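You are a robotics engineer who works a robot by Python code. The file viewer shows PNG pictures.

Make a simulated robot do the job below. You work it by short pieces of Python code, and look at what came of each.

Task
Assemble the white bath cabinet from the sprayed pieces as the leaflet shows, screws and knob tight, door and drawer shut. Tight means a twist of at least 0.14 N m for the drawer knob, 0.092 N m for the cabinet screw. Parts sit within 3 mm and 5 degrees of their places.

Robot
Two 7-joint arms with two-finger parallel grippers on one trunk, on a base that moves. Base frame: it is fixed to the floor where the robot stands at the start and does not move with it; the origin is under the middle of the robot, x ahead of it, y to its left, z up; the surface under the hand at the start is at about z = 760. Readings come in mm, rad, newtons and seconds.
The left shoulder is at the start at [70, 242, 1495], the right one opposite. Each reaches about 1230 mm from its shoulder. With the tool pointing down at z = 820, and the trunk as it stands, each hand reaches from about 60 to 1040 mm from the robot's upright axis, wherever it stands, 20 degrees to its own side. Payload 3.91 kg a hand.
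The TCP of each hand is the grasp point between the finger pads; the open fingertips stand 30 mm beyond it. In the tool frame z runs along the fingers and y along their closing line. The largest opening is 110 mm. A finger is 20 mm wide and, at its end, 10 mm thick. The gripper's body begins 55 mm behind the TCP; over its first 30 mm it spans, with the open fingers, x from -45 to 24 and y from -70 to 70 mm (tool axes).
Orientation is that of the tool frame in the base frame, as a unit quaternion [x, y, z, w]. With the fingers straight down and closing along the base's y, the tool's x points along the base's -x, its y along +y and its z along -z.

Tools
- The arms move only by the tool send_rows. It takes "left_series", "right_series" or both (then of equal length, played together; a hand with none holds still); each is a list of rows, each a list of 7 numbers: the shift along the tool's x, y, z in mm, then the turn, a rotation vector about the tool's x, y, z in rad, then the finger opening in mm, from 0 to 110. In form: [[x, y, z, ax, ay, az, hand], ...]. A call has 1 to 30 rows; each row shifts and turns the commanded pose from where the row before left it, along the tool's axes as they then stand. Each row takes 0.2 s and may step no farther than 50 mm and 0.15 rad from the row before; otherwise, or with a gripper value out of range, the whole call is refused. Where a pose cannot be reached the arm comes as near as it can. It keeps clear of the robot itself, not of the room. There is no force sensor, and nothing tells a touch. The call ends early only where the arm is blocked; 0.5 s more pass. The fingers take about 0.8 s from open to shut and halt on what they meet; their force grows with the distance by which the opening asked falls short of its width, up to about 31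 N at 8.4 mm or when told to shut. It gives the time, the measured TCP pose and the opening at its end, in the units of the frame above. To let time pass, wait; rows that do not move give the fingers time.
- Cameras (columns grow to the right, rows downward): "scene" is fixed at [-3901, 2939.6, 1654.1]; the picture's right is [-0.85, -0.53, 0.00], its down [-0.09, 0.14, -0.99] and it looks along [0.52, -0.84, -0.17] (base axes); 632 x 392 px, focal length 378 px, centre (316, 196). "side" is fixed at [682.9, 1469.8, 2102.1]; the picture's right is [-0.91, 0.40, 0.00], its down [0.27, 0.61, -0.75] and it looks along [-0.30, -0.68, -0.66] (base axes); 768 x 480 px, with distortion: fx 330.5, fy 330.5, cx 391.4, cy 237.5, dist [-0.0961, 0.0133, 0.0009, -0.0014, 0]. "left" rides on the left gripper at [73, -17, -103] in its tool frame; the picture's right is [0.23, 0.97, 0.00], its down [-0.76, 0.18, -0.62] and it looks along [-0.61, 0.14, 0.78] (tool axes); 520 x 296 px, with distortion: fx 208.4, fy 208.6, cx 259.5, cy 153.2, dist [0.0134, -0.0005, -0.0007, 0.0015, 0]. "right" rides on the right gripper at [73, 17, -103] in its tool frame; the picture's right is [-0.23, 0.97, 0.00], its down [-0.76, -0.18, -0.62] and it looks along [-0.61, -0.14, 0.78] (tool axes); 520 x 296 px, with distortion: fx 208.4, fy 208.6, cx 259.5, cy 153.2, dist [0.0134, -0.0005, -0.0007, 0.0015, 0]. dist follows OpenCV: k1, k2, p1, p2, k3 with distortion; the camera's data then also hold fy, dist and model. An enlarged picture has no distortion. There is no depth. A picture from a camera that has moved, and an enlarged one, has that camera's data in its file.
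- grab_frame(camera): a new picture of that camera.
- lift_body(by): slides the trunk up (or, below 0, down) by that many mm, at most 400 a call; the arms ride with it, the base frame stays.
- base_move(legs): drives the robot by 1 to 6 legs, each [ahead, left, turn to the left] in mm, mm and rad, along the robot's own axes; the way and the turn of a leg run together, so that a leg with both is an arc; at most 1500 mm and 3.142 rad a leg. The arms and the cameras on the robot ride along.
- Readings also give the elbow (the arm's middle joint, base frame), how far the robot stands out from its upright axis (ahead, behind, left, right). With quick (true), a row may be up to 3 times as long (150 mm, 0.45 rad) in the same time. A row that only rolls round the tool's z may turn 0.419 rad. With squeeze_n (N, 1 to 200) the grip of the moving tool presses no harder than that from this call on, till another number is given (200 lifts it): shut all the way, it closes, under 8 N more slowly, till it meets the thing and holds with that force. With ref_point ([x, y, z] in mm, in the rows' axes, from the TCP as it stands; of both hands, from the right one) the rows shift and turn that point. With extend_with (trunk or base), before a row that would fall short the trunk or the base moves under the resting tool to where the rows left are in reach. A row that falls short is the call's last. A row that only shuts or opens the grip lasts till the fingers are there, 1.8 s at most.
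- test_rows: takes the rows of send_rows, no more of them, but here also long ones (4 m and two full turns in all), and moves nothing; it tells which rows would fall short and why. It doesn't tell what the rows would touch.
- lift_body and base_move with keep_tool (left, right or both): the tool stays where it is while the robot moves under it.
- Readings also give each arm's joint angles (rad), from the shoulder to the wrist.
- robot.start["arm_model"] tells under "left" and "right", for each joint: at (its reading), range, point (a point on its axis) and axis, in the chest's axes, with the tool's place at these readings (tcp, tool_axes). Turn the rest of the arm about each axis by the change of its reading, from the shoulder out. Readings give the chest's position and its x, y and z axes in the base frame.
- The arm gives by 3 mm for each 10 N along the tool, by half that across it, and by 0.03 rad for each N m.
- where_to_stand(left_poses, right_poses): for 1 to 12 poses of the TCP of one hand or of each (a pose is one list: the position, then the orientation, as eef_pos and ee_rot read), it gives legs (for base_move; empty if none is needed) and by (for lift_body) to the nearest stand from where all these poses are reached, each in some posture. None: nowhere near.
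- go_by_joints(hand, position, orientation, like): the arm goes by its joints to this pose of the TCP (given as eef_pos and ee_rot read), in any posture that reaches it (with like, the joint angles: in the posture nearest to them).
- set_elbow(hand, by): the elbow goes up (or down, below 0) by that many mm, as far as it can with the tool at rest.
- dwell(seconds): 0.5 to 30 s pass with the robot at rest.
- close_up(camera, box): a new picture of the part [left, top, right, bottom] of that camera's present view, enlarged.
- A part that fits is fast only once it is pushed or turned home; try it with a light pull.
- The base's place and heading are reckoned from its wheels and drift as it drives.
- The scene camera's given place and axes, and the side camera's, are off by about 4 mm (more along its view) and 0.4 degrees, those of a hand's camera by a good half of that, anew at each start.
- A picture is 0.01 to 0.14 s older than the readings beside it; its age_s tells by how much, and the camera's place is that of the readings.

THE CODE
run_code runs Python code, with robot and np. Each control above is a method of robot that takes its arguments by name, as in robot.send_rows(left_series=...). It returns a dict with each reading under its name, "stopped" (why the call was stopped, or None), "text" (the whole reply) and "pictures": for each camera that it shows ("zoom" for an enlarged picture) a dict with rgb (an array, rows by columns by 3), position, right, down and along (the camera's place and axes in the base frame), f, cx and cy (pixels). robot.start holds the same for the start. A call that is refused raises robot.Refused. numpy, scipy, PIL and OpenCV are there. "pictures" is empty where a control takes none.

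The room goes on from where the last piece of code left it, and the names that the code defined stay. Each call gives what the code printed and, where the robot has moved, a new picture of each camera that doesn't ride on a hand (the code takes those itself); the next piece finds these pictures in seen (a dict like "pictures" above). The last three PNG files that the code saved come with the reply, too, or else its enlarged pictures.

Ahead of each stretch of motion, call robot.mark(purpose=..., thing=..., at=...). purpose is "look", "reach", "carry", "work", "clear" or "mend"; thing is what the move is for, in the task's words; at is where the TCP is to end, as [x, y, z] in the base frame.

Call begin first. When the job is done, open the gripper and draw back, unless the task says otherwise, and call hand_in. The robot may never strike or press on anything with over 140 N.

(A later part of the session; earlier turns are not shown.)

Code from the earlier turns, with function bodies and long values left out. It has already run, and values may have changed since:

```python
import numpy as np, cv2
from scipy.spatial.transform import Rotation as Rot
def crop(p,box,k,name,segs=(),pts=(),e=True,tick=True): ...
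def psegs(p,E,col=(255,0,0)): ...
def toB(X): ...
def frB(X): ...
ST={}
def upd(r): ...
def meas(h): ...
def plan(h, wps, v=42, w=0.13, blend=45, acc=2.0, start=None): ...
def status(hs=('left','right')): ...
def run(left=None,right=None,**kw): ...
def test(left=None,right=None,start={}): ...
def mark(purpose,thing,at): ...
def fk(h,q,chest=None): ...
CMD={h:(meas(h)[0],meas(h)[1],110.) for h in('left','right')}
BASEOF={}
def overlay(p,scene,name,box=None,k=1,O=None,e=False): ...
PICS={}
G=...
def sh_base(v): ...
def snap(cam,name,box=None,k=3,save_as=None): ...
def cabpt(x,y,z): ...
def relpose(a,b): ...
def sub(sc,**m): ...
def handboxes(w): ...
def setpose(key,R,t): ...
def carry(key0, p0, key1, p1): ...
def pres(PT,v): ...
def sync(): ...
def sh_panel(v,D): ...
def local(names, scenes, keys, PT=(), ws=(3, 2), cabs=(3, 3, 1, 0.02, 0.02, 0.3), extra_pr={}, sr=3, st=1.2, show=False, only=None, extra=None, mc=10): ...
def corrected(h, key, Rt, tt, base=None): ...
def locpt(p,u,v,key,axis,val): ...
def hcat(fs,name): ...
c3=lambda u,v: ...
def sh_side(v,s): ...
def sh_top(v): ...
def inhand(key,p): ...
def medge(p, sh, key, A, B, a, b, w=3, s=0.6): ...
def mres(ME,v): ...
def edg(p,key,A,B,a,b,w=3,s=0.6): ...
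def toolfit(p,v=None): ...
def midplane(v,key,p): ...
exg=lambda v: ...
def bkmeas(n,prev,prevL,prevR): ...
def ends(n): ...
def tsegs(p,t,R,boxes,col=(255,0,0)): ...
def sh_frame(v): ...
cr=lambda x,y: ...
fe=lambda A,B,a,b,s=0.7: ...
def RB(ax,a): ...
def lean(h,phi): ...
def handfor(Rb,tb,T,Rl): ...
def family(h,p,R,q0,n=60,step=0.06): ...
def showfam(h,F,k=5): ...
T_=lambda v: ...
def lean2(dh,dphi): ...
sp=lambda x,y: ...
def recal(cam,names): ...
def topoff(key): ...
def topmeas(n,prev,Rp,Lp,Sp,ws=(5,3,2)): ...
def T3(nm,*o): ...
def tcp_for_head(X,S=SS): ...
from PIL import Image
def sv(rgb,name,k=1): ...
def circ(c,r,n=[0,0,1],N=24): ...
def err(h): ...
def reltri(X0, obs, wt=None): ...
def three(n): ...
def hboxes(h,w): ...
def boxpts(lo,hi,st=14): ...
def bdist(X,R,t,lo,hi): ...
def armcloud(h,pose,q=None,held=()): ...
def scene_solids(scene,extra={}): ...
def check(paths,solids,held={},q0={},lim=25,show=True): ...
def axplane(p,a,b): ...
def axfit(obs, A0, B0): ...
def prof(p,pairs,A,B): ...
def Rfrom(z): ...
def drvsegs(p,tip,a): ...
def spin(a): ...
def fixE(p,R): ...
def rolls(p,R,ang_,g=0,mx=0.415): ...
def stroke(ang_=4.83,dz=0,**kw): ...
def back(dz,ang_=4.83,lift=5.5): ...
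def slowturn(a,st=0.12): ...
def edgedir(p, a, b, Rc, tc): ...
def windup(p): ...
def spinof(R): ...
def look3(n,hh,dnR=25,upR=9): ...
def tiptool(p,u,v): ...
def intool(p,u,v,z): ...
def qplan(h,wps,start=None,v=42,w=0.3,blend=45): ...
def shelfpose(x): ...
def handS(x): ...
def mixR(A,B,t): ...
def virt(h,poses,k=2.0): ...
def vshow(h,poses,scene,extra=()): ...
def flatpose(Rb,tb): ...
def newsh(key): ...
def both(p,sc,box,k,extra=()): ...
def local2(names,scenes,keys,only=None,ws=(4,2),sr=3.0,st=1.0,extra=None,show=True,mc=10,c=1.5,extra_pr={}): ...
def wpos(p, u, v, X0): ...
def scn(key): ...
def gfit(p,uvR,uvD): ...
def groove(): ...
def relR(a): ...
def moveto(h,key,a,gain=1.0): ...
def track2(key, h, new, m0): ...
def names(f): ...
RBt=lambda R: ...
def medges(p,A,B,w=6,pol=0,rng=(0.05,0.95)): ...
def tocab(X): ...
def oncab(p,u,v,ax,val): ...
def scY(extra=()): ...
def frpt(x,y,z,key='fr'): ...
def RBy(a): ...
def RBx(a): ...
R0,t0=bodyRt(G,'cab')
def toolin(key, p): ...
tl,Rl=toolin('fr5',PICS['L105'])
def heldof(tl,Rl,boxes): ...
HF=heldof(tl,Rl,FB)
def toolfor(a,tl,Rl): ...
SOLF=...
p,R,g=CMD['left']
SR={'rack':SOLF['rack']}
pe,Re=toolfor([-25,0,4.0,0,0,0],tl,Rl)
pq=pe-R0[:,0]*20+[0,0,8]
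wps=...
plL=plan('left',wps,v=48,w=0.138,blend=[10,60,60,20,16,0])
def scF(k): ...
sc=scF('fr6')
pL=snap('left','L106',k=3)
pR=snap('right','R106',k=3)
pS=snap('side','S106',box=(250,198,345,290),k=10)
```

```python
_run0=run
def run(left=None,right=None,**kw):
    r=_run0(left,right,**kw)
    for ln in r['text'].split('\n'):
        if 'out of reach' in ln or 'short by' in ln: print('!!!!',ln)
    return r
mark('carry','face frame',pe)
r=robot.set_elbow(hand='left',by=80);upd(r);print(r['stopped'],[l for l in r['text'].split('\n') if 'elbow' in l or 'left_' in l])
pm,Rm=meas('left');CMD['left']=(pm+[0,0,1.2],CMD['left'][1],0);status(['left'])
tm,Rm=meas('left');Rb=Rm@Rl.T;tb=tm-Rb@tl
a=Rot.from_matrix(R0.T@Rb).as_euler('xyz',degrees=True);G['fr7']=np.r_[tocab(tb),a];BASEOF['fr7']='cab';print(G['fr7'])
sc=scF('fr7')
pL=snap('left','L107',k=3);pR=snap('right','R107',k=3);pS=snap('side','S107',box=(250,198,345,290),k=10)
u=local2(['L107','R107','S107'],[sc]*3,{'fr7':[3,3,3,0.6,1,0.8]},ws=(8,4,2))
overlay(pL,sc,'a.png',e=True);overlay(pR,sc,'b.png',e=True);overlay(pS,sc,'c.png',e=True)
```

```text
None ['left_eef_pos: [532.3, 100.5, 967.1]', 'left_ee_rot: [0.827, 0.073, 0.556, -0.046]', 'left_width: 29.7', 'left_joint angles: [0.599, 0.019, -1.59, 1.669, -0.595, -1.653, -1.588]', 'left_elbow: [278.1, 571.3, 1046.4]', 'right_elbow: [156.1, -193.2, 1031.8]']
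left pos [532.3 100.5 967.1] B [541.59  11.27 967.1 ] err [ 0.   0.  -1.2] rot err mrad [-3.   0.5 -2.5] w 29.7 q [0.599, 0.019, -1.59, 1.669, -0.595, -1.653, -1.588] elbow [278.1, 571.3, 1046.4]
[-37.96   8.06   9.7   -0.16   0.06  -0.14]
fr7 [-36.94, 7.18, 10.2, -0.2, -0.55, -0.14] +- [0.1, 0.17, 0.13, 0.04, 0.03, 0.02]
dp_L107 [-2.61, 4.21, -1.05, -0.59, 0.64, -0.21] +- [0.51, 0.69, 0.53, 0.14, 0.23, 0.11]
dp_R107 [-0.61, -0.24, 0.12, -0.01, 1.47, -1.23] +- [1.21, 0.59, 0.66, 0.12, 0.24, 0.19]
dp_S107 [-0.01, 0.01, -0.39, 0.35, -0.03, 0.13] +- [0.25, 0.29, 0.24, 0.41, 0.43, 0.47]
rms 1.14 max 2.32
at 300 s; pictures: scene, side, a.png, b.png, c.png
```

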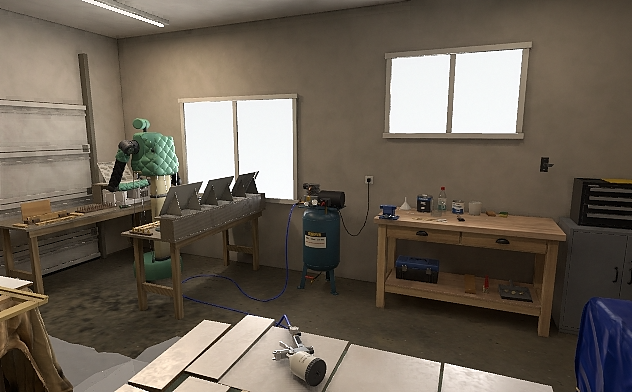

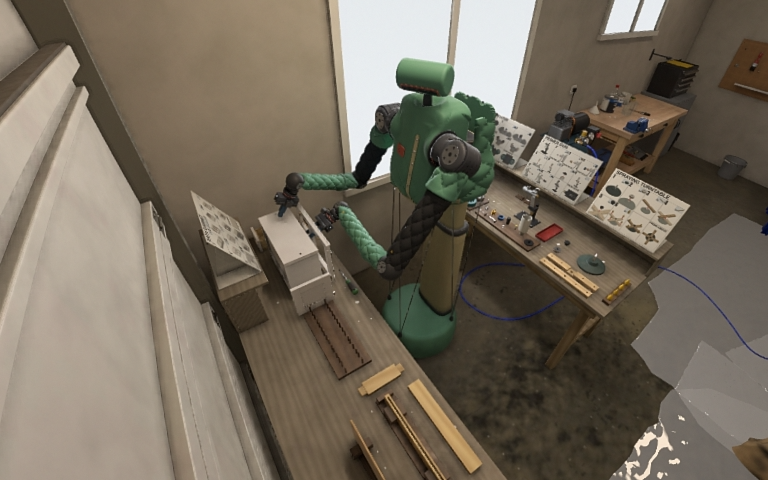

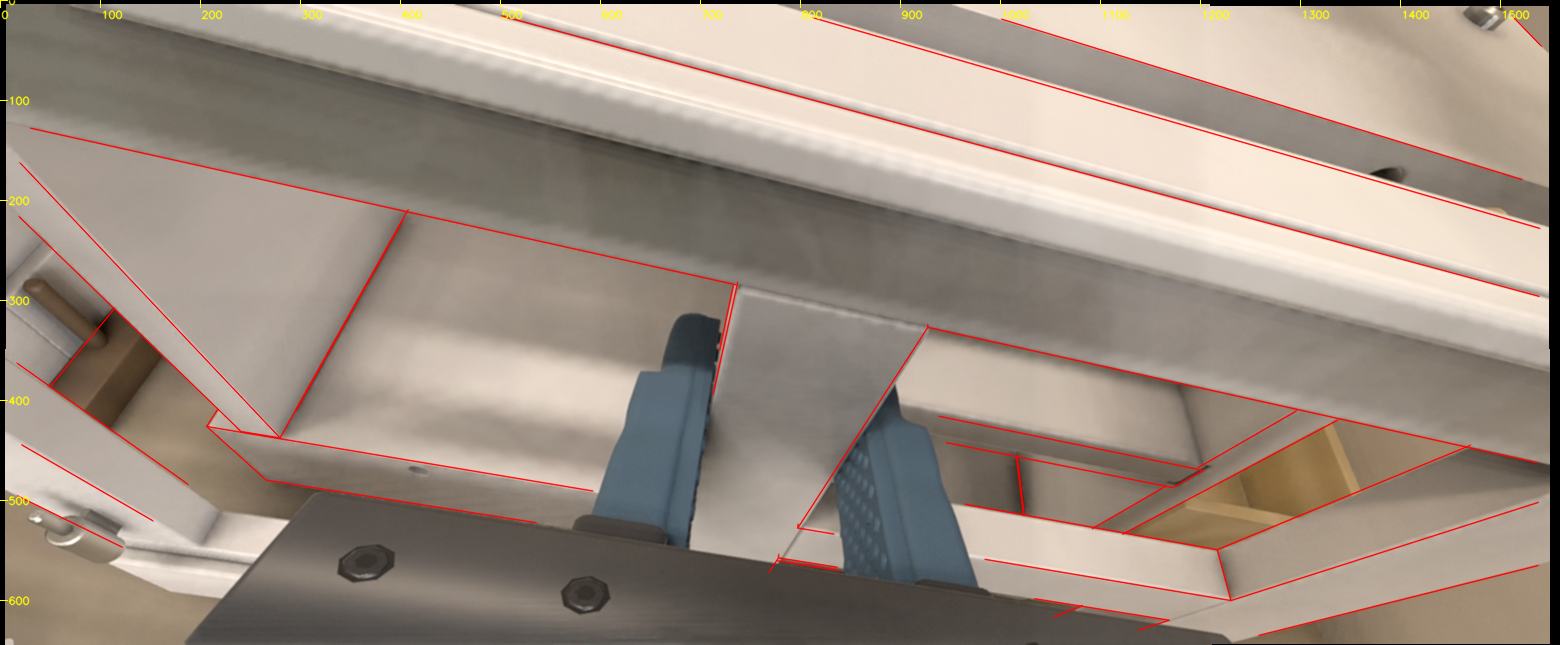

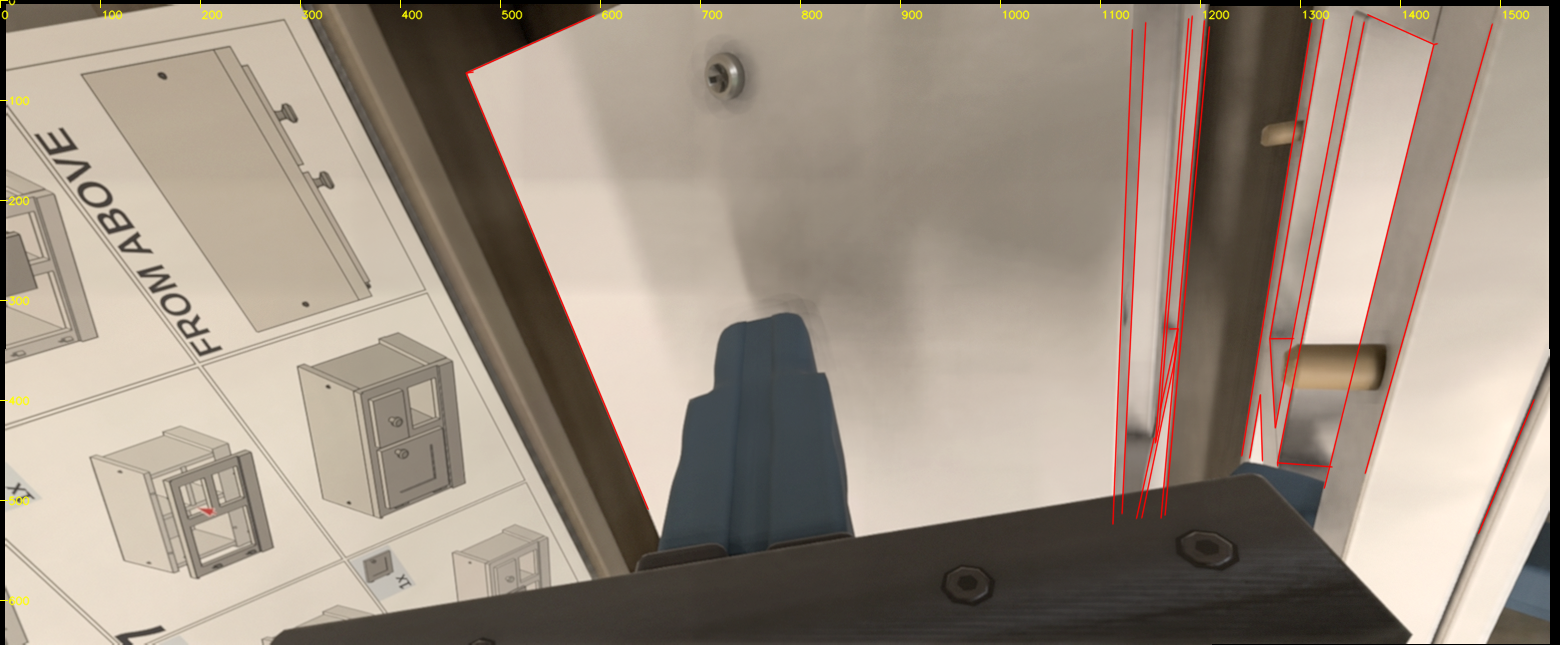

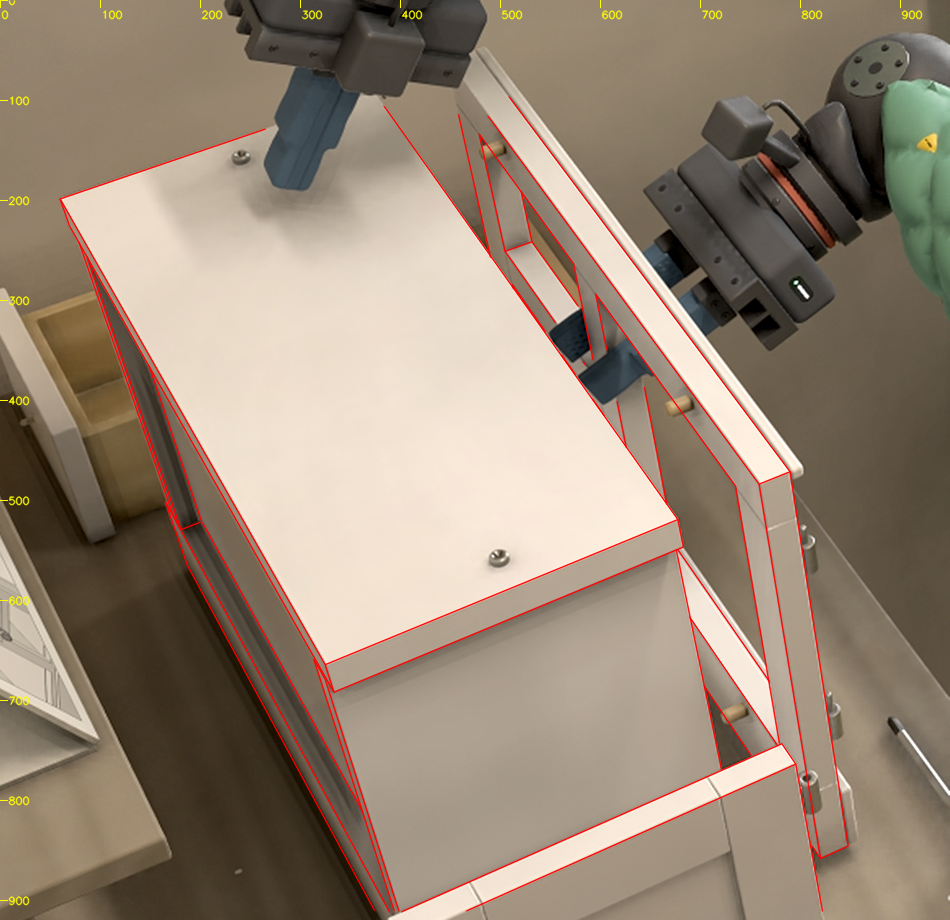

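```python
def dowels(key,L=12,r=4):
    E=[]
    for y in(-120,120):
        for z in(-8.5,209):
            for x in(0,L):
                C_=[frpt(x,y+r*np.cos(a),z+r*np.sin(a),key) for a in np.linspace(0,2*np.pi,17)];E+=list(zip(C_[:-1],C_[1:]))
    return E
def holes(r=4.3):
    E=[]
    for y in(-120,120):
        for z in(-8.5,209):
            C_=[cabpt(0,y+r*np.cos(a),z+r*np.sin(a)) for a in np.linspace(0,2*np.pi,17)];E+=list(zip(C_[:-1],C_[1:]))
    return E
pRh=snap('right','R107h',box=(365,20,475,150),k=8);pRh['dp']=PICS['R107']['dp']
a=crop(pRh,[0,0,880,1040],1,None,psegs(pRh,dowels('fr7'),(0,255,0))+psegs(pRh,holes(),(255,0,0)))
pS=PICS['S107'];b=crop(pS,[450,100,790,760],1.575,None,psegs(pS,dowels('fr7'),(0,255,0)))
Image.fromarray(np.hstack([a[:1039],b[:1039]])).save('a.png')
```

```text
at 300 s; pictures: a.png
```

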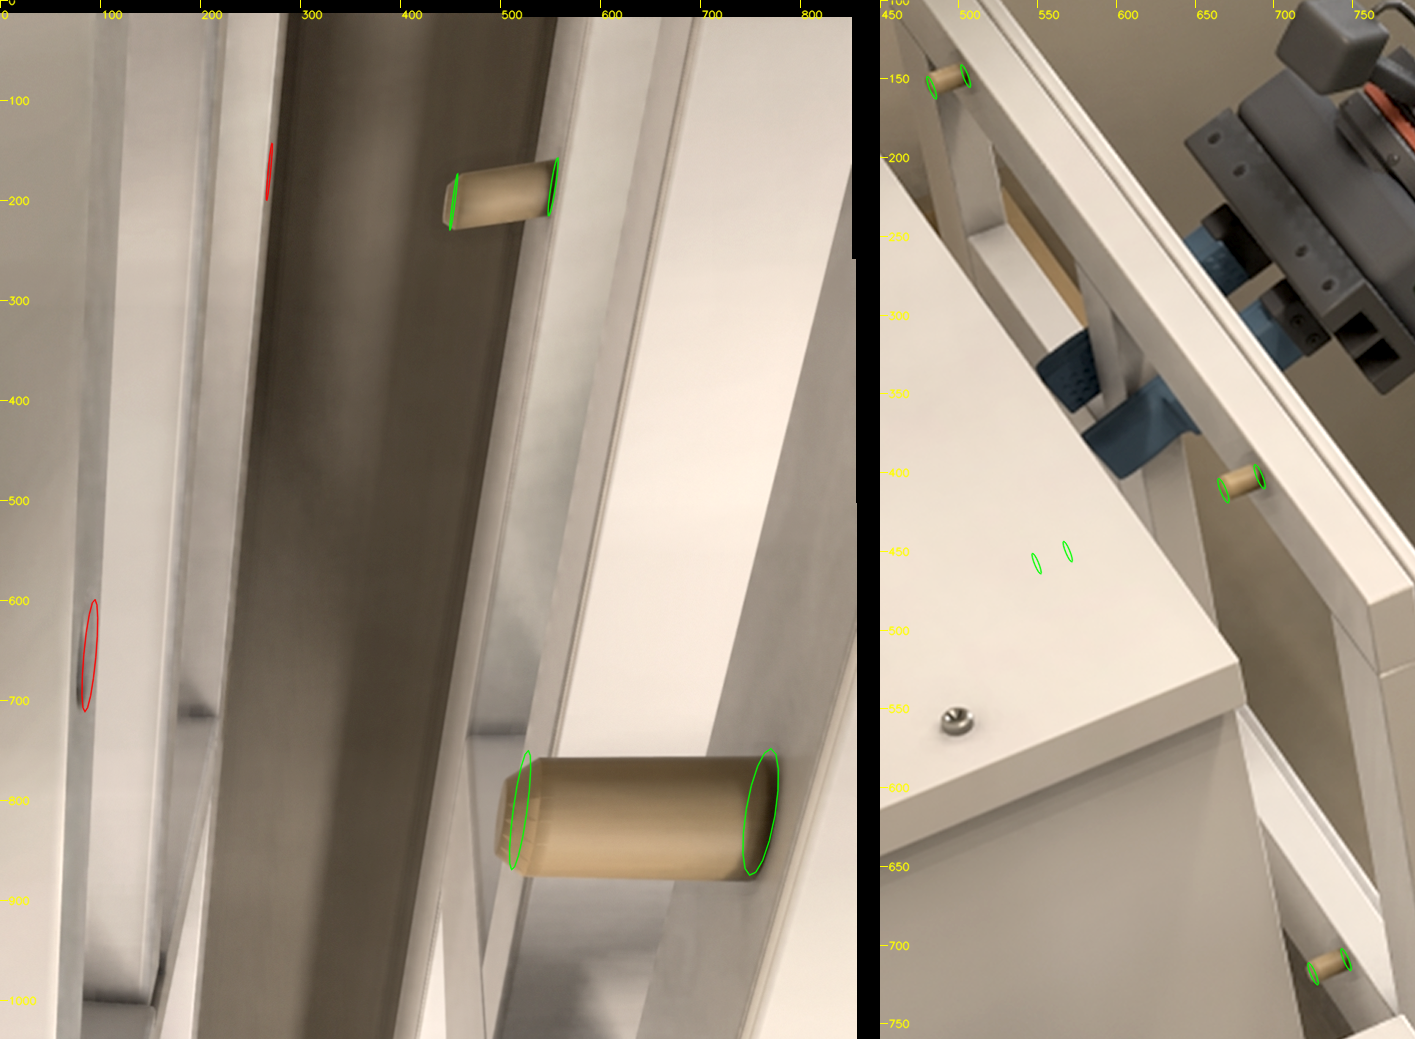

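```python
w1=moveto('left','fr7',[-24,0,1.5,0,0,0]);w2=moveto('left','fr7',[-15.5,0,0.6,0,0,0])
m0=meas('left')
mark('carry','face frame',w2[0])
run(left=plan('left',[w1,(w2[0],w2[1],0,5)],v=7,blend=4))
G['fr8']=np.array([-15.5,0,0.5,0,0,0.]);BASEOF['fr8']='cab'
sc=scF('fr8')
pL=snap('left','L108',k=3);pR=snap('right','R108',k=3);pS=snap('side','S108',box=(250,198,345,290),k=10)
u=local2(['L108','R108','S108'],[sc]*3,{'fr8':[2,2,2,0.4,0.5,0.4]},ws=(6,3,2))
pRh=snap('right','R108h',box=(360,20,450,130),k=9);pRh['dp']=PICS['R108']['dp']
a=crop(pRh,[0,0,810,990],1,None,psegs(pRh,dowels('fr8',13),(0,255,0))+psegs(pRh,holes(),(255,0,0)));b=crop(pRh,[0,0,810,990],1,None)
Image.fromarray(np.hstack([a,b])).save('a.png')
overlay(pL,sc,'b.png',e=True);overlay(pS,sc,'c.png',e=True)
```

```text
t 301.8 rows 6
left pos [554.5  97.5 956.8] B [562.99   4.64 956.8 ] err [-1.68  0.64 -1.96] rot err mrad [ 3.6 -4.3 -3.9] w 29.7 q [0.609, 0.003, -1.576, 1.609, -0.578, -1.613, -1.583] elbow [286.3, 564.4, 1050.6]
fr8 [-14.7, 0.33, -0.57, 0.22, -0.15, -0.11] +- [0.11, 0.21, 0.11, 0.04, 0.04, 0.03]
dp_L108 [-1.39, 1.91, -0.15, -0.24, -0.26, 0.02] +- [0.61, 0.8, 0.49, 0.16, 0.28, 0.09]
dp_R108 [-0.05, 2.55, 0.99, 0.29, 1.19, -0.64] +- [1.96, 0.7, 0.8, 0.13, 0.33, 0.22]
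dp_S108 [0.0, 0.17, 0.07, 0.23, -0.38, -0.17] +- [0.26, 0.3, 0.25, 0.4, 0.44, 0.48]
rms 1.12 max 2.43
at 302 s; pictures: scene, side, a.png, b.png, c.png
```

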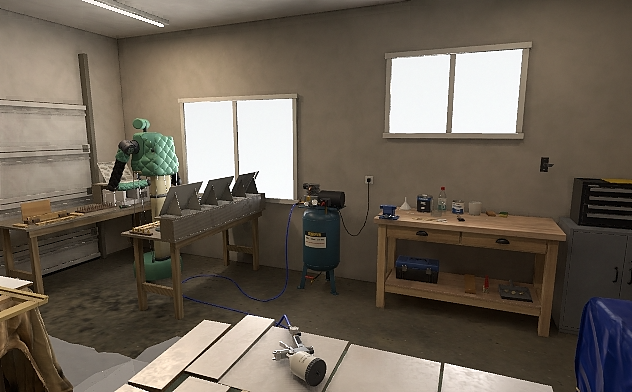

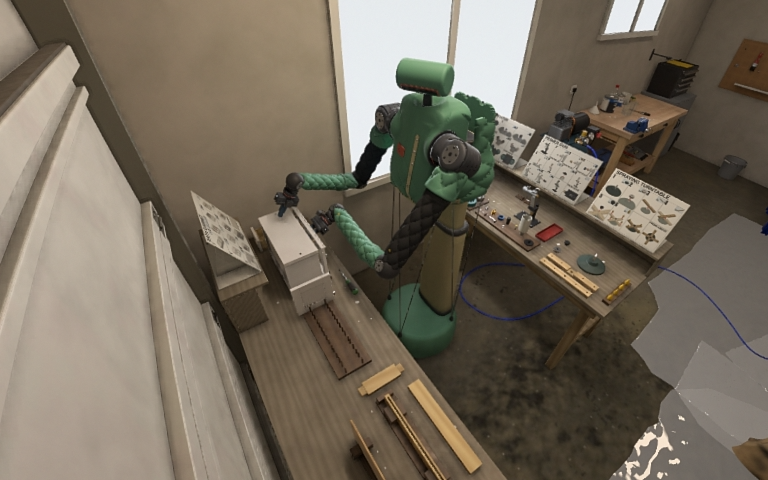

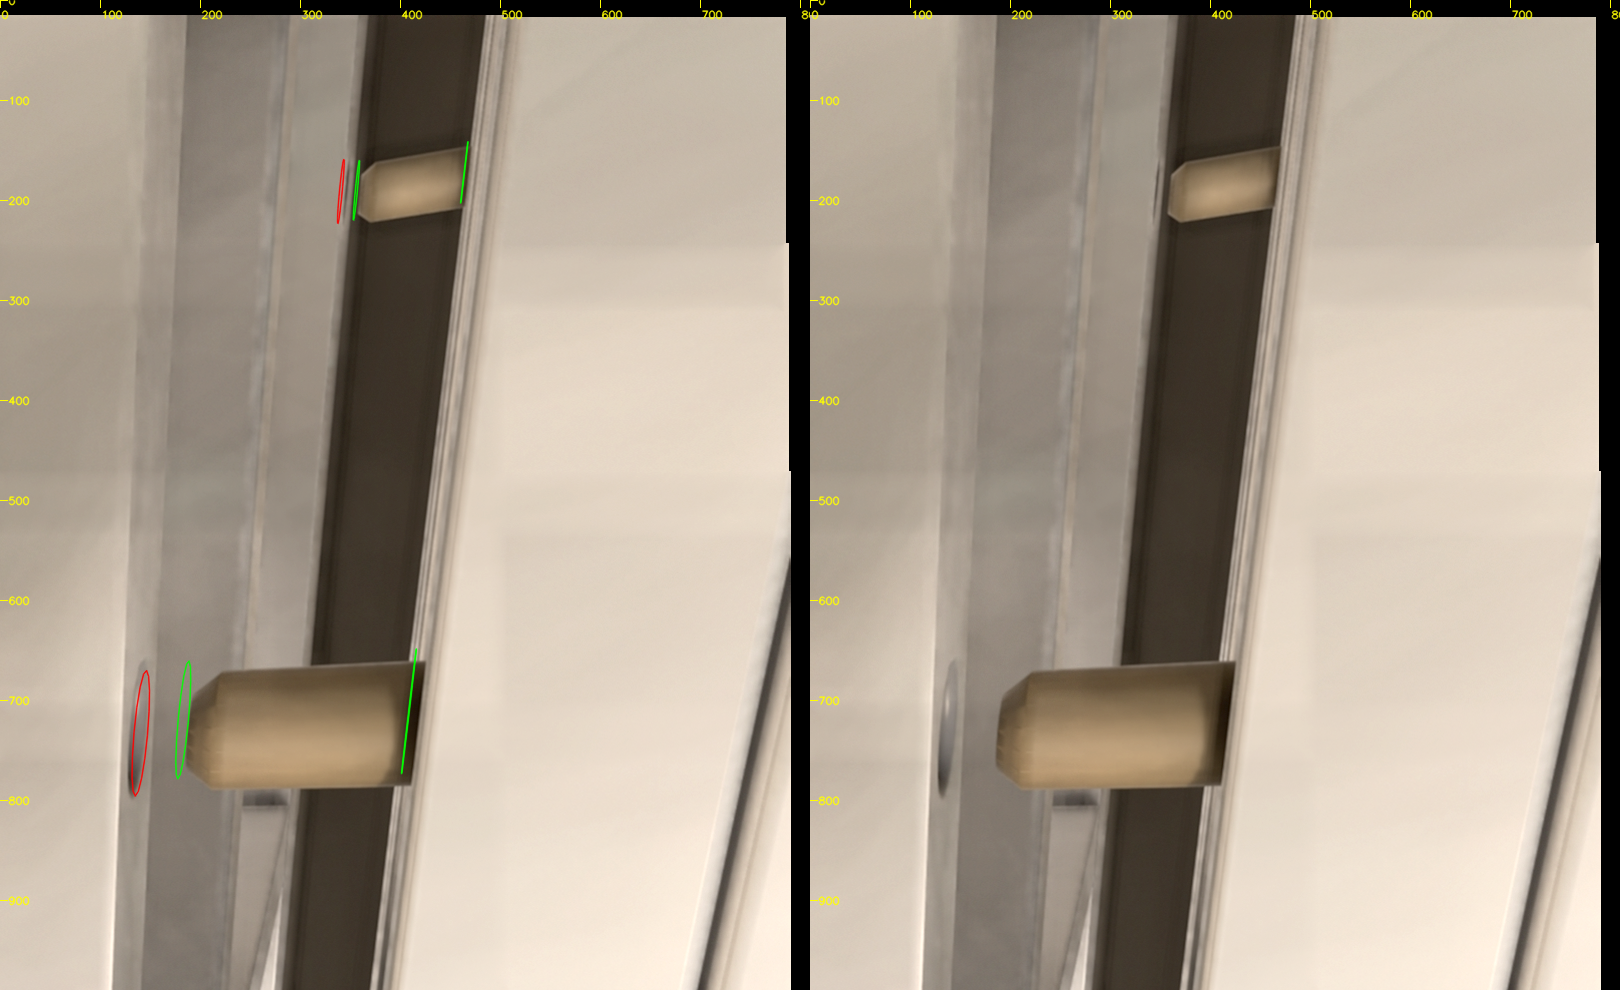

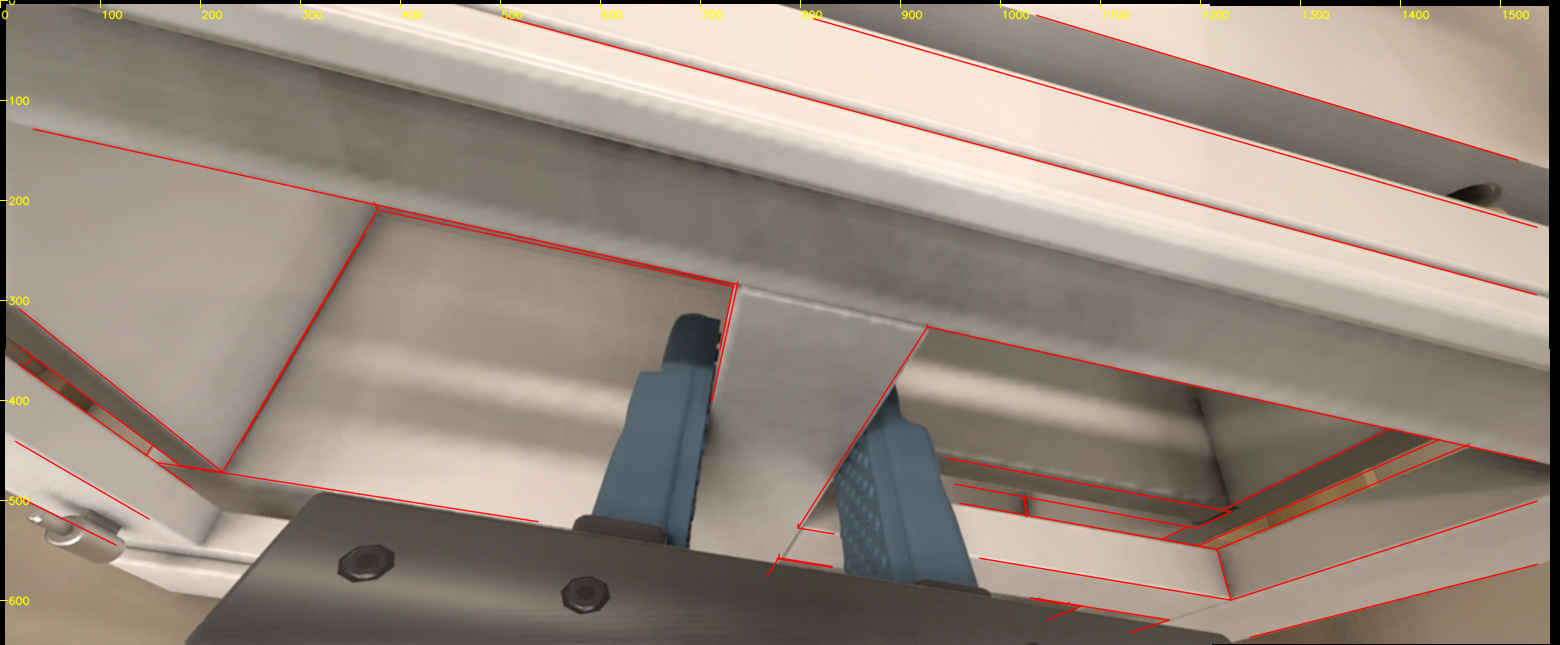

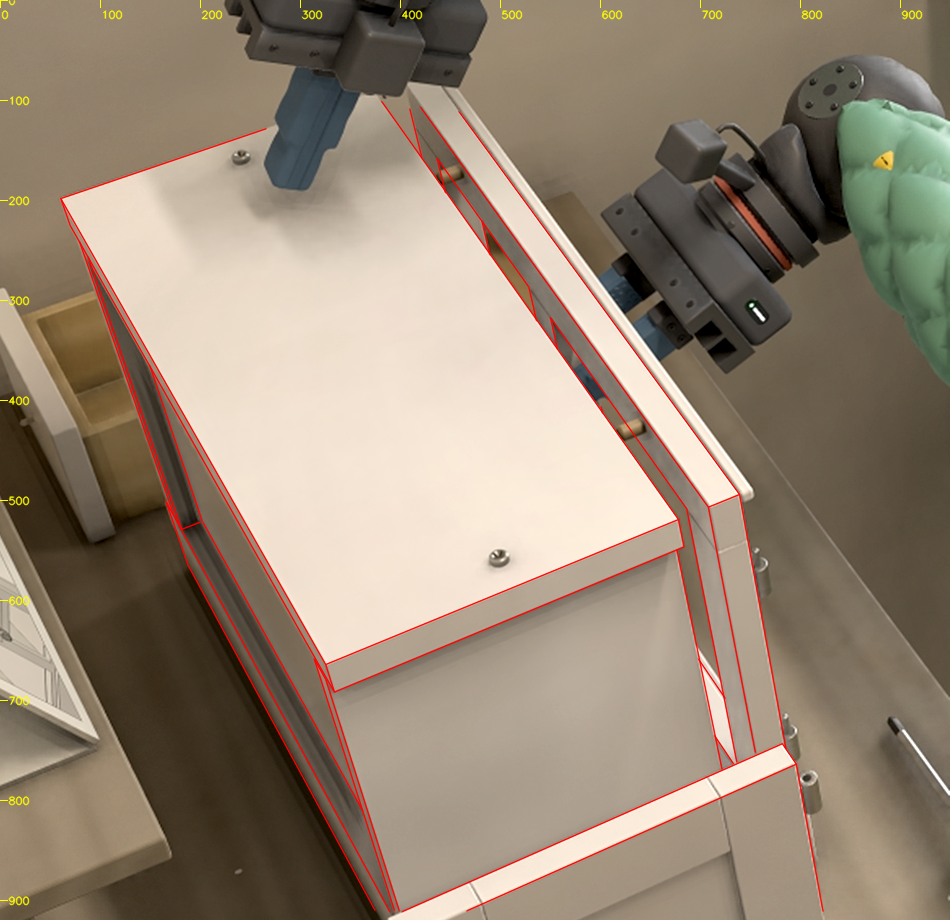

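```python
def cabshift(n,show=True):
    # top's front/back/right edges in the side picture, in cab coordinates
    p=PICS[n];dp=p.pop('dp',None);out=[]
    for A,B,rng,z in [([169.7,-200,-50.3],[169.7,200,-50.3],(0.1,0.4),-50.3),([169.7,-200,-50.3],[169.7,200,-50.3],(0.5,0.8),-50.3),([169.7,-200,218.2],[169.7,200,218.2],(0.02,0.3),218.2),([169.7,-200,218.2],[169.7,200,218.2],(0.7,0.98),218.2),([0,200,218.2],[169.7,200,218.2],(0.1,0.9),218.2)]:
        a,b,r=medges(p,cabpt(*A),cabpt(*B),5,rng=rng);out.append((oncab(p,*a,2,z)+oncab(p,*b,2,z))/2)
    if dp is not None: p['dp']=dp
    o=np.array([out[0][0],out[1][0],out[2][0],out[3][0],out[4][1]])
    if show: print(n,'base back R,L; top back R,L; top left y:',o.round(2))
    return o
cabshift('S108')
w1=moveto('left','fr8',[-14.2,0.2,0.1,0.05,0,0]);w2=moveto('left','fr8',[-5,0.2,0.1,0.05,0,0])
mark('carry','face frame',w2[0])
run(left=plan('left',[(w1[0],w1[1],0,1.5),w2],v=2.5,blend=0.5))
G['fr9']=np.array([-5.5,0,0,0,0,0.]);BASEOF['fr9']='cab'
sc=scF('fr9')
pL=snap('left','L109',k=3);pR=snap('right','R109',k=3);pS=snap('side','S109',box=(250,198,345,290),k=10)
cabshift('S109')
pRh=snap('right','R109h',box=(360,20,450,130),k=9)
b=crop(pRh,[0,0,810,990],1,'a.png');overlay(pS,sc,'c.png',e=True)
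```

```text
S108 base back R,L; top back R,L; top left y: [169.35 169.11 170.14 169.76 199.95]
t 303.2 rows 7
left pos [564.9  98.3 957.3] B [573.38   3.72 957.3 ] err [-1.2  -0.59 -2.23] rot err mrad [ 1.1  3.1 -2. ] w 29.7 q [0.614, 0.002, -1.562, 1.6, -0.562, -1.6, -1.585] elbow [285.0, 561.1, 1051.7]
S109 base back R,L; top back R,L; top left y: [169.34 169.11 170.14 169.75 200.01]
at 303 s; pictures: scene, side, a.png, c.png
```

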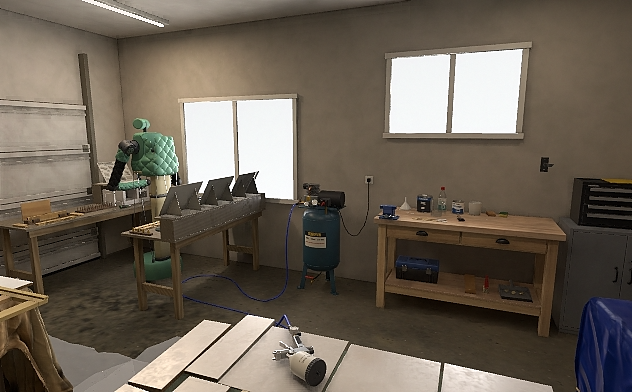

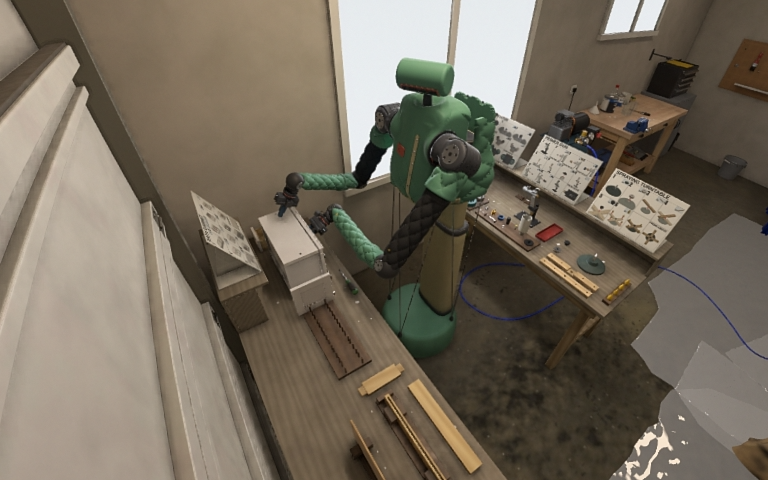

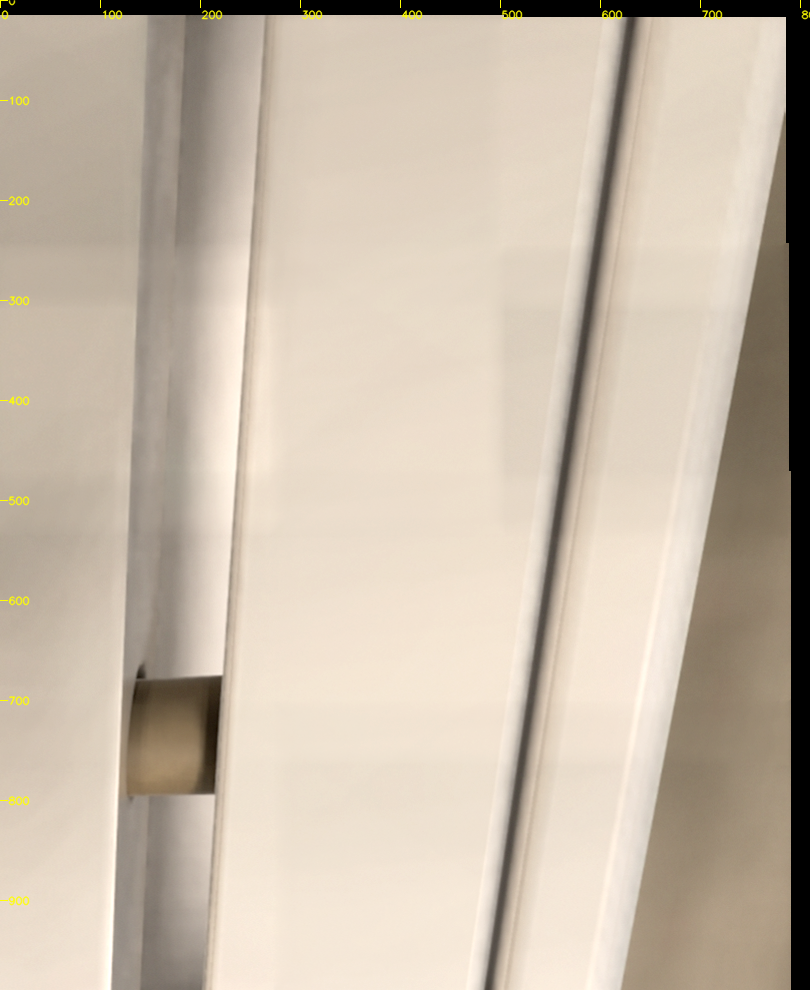

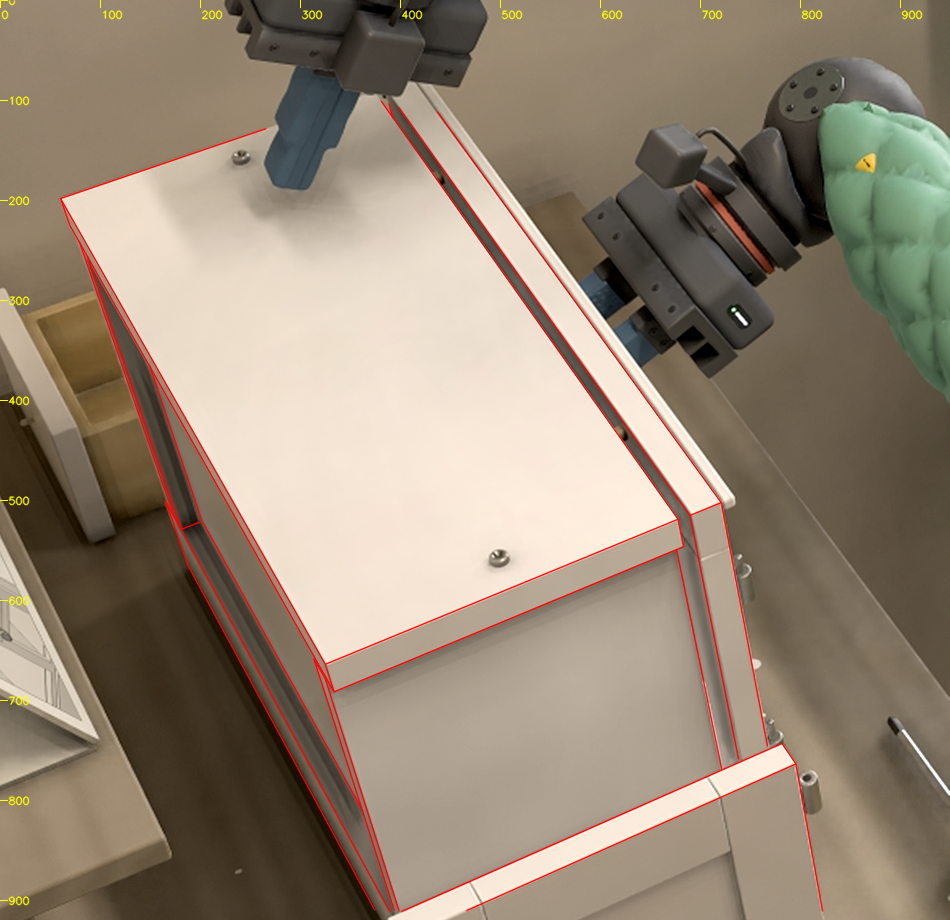

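```python
u=local2(['L109','R109','S109'],[sc]*3,{'fr9':[2,1,1,0.4,1.5,0.4]},ws=(6,3,2))
overlay(PICS['L109'],sc,'a.png',e=True)
```

```text
fr9 [-7.03, -0.22, -0.35, 0.05, 0.4, 0.12] +- [0.18, 0.23, 0.11, 0.05, 0.06, 0.03]
dp_L109 [-1.45, 3.2, 0.19, -1.08, 0.49, -0.52] +- [0.65, 1.01, 0.64, 0.18, 0.31, 0.1]
dp_R109 [0.13, 2.32, 0.54, 0.44, 1.16, -0.8] +- [2.06, 2.06, 0.96, 0.28, 0.37, 0.42]
dp_S109 [-0.0, 0.05, -0.15, 0.28, -0.25, -0.03] +- [0.26, 0.3, 0.26, 0.41, 0.44, 0.49]
rms 1.11 max 2.37
at 303 s; pictures: a.png
```

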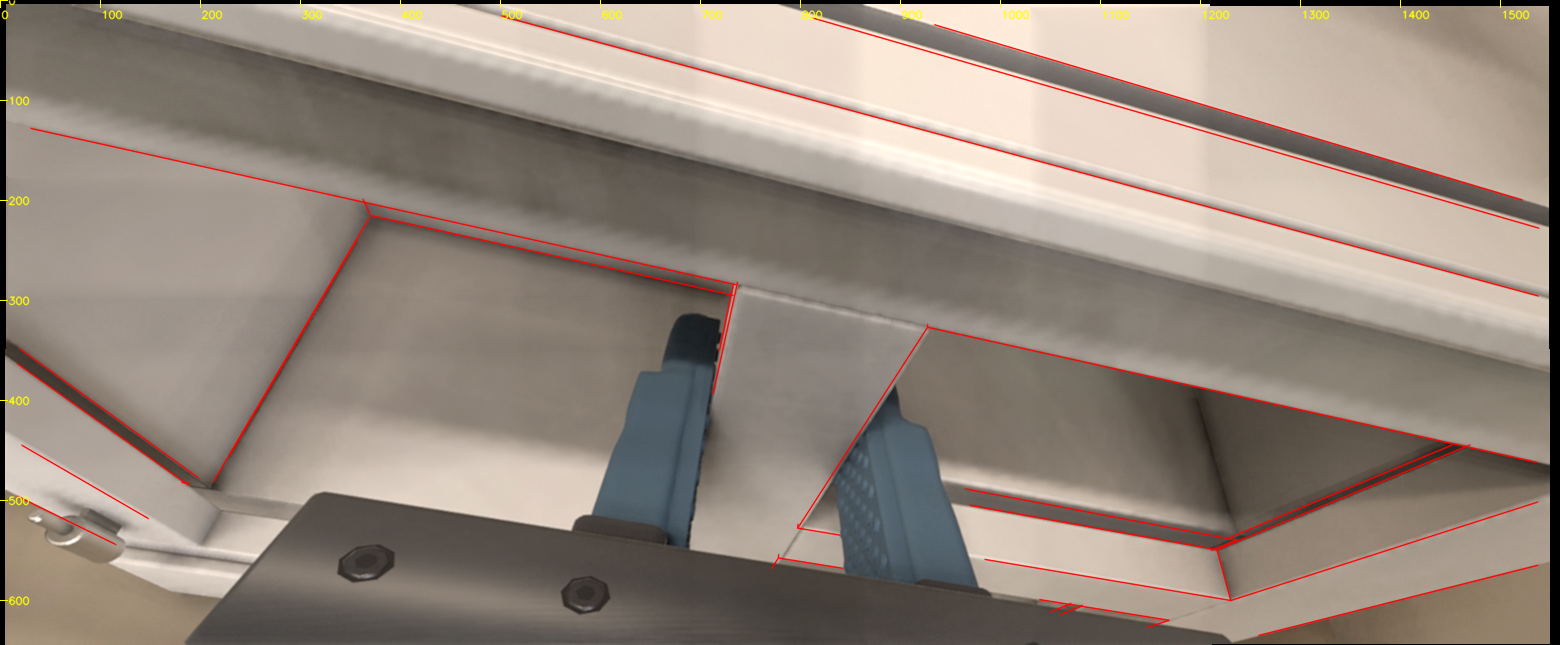

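```python
w2=moveto('left','fr9',[2.0,-0.1,-0.2,0.03,-0.4,0.05])
mark('work','face frame',w2[0])
run(left=plan('left',[w2],v=2.5))
G['frF']=np.array([-0.3,0,0,0,0,0.]);BASEOF['frF']='cab'
sc=scF('frF')
pL=snap('left','L110',k=3);pR=snap('right','R110',k=3);pS=snap('side','S110',box=(250,198,345,290),k=10)
cabshift('S110')
pRh=snap('right','R110h',box=(360,20,450,130),k=6)
overlay(pL,sc,'b.png',e=True);overlay(pS,sc,'c.png',e=True);b=crop(pRh,[0,0,540,660],1,'a.png')
```

```text
t 304.3 rows 5
left pos [570.3  98.6 957.3] B [578.75   3.12 957.3 ] err [-2.61 -1.66 -2.21] rot err mrad [ 0.5  7.  -5.1] w 29.7 q [0.618, 0.003, -1.562, 1.593, -0.567, -1.592, -1.58] elbow [289.0, 561.9, 1052.5]
S110 base back R,L; top back R,L; top left y: [169.32 169.11 170.11 169.76 200.02]
at 304 s; pictures: scene, side, b.png, c.png, a.png
```

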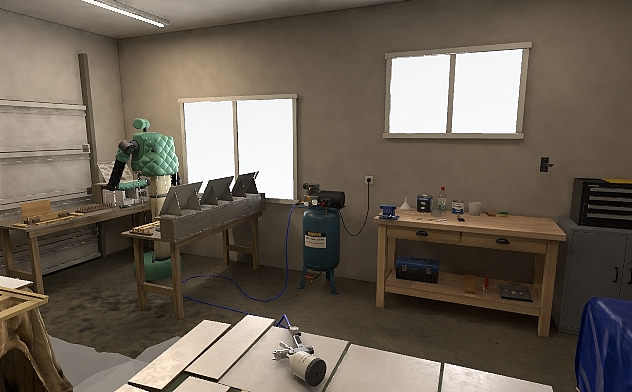

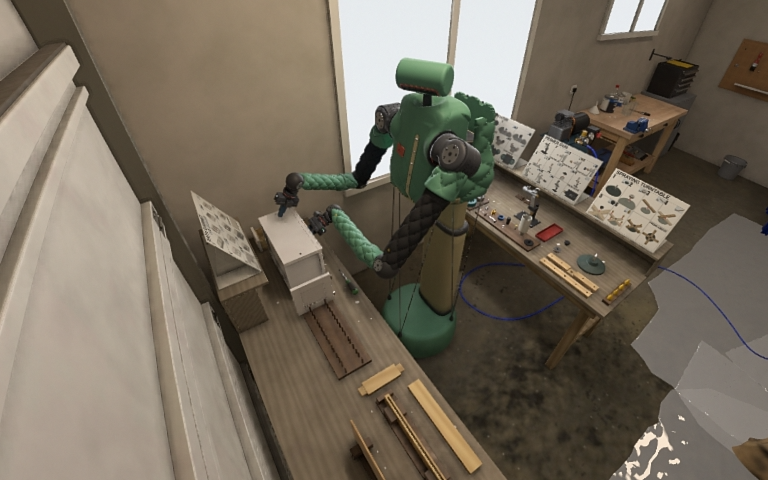

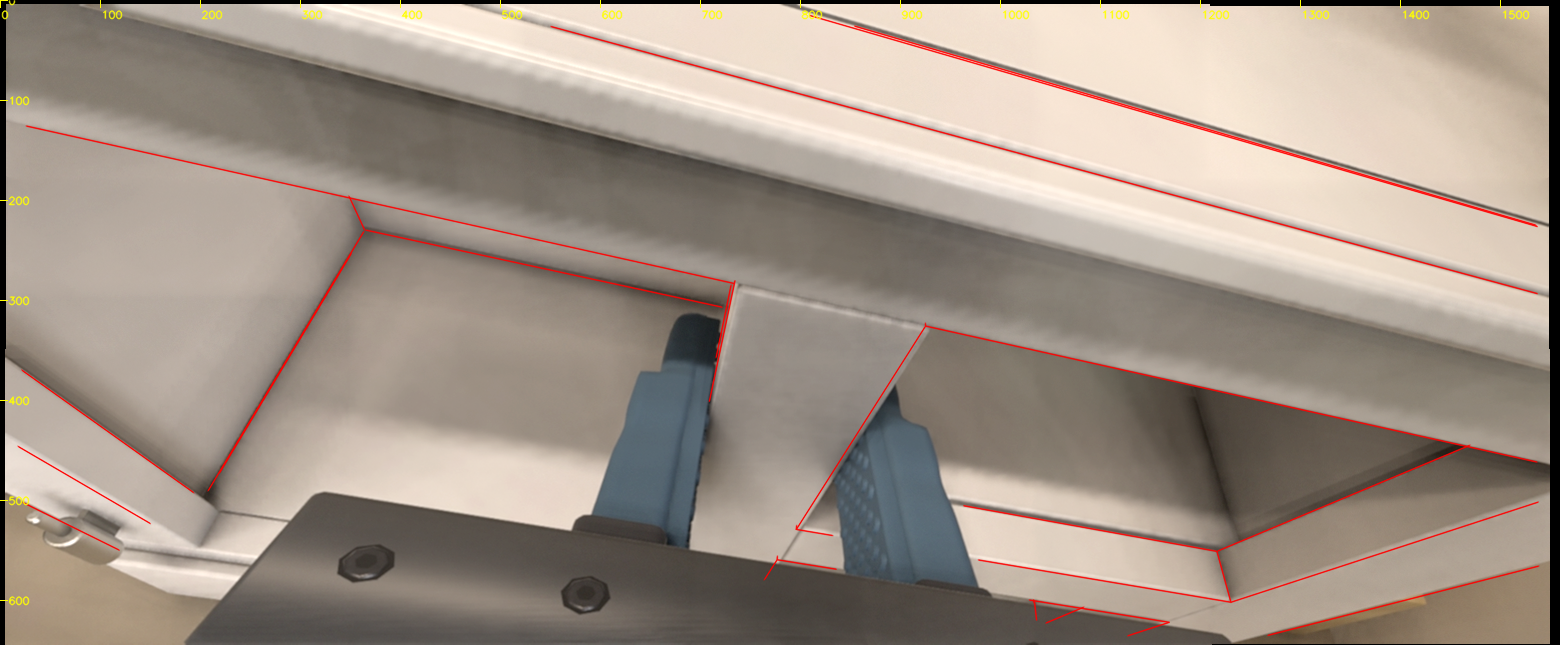

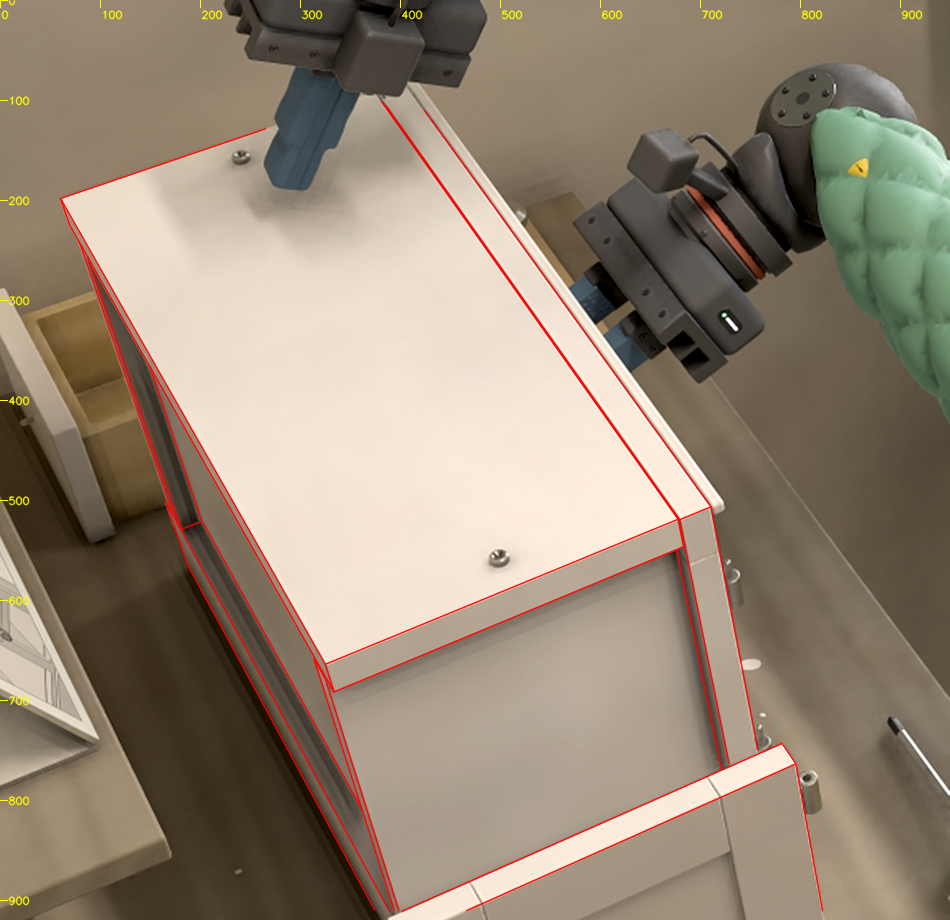

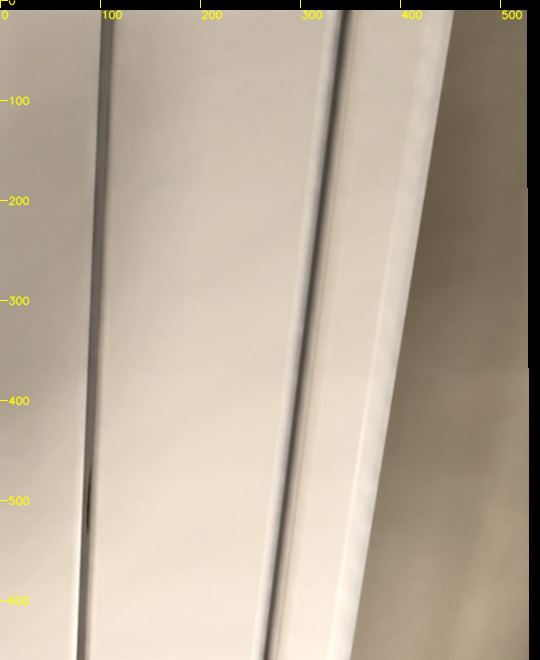

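```python
pa=snap('left','L110a',box=(55,150,105,185),k=12);a=crop(pa,[0,0,600,420],1,None)
p,R,g=CMD['left']
mark('work','face frame',p+R0[:,0]*2.2)
run(left=plan('left',[(p+R0[:,0]*2.2,R,0)],v=1.5))
pS=snap('side','S111',box=(250,198,345,290),k=10)
cabshift('S111')
pb=snap('left','L111a',box=(55,150,105,185),k=12);b=crop(pb,[0,0,600,420],1,None)
pRh=snap('right','R111h',box=(360,20,450,130),k=6);c=crop(pRh,[0,0,540,840],1,None)
Image.fromarray(np.hstack([np.vstack([a,b]),c])).save('a.png')
```

```text
t 305.2 rows 4
left pos [570.4  98.6 957.3] B [578.85   3.1  957.3 ] err [-4.67 -2.04 -2.21] rot err mrad [ 0.5  7.  -5.1] w 29.7 q [0.62, 0.003, -1.562, 1.592, -0.567, -1.59, -1.58] elbow [290.6, 561.9, 1055.2]
S111 base back R,L; top back R,L; top left y: [169.32 169.11 170.14 169.8  200.01]
at 305 s; pictures: scene, side, a.png
```

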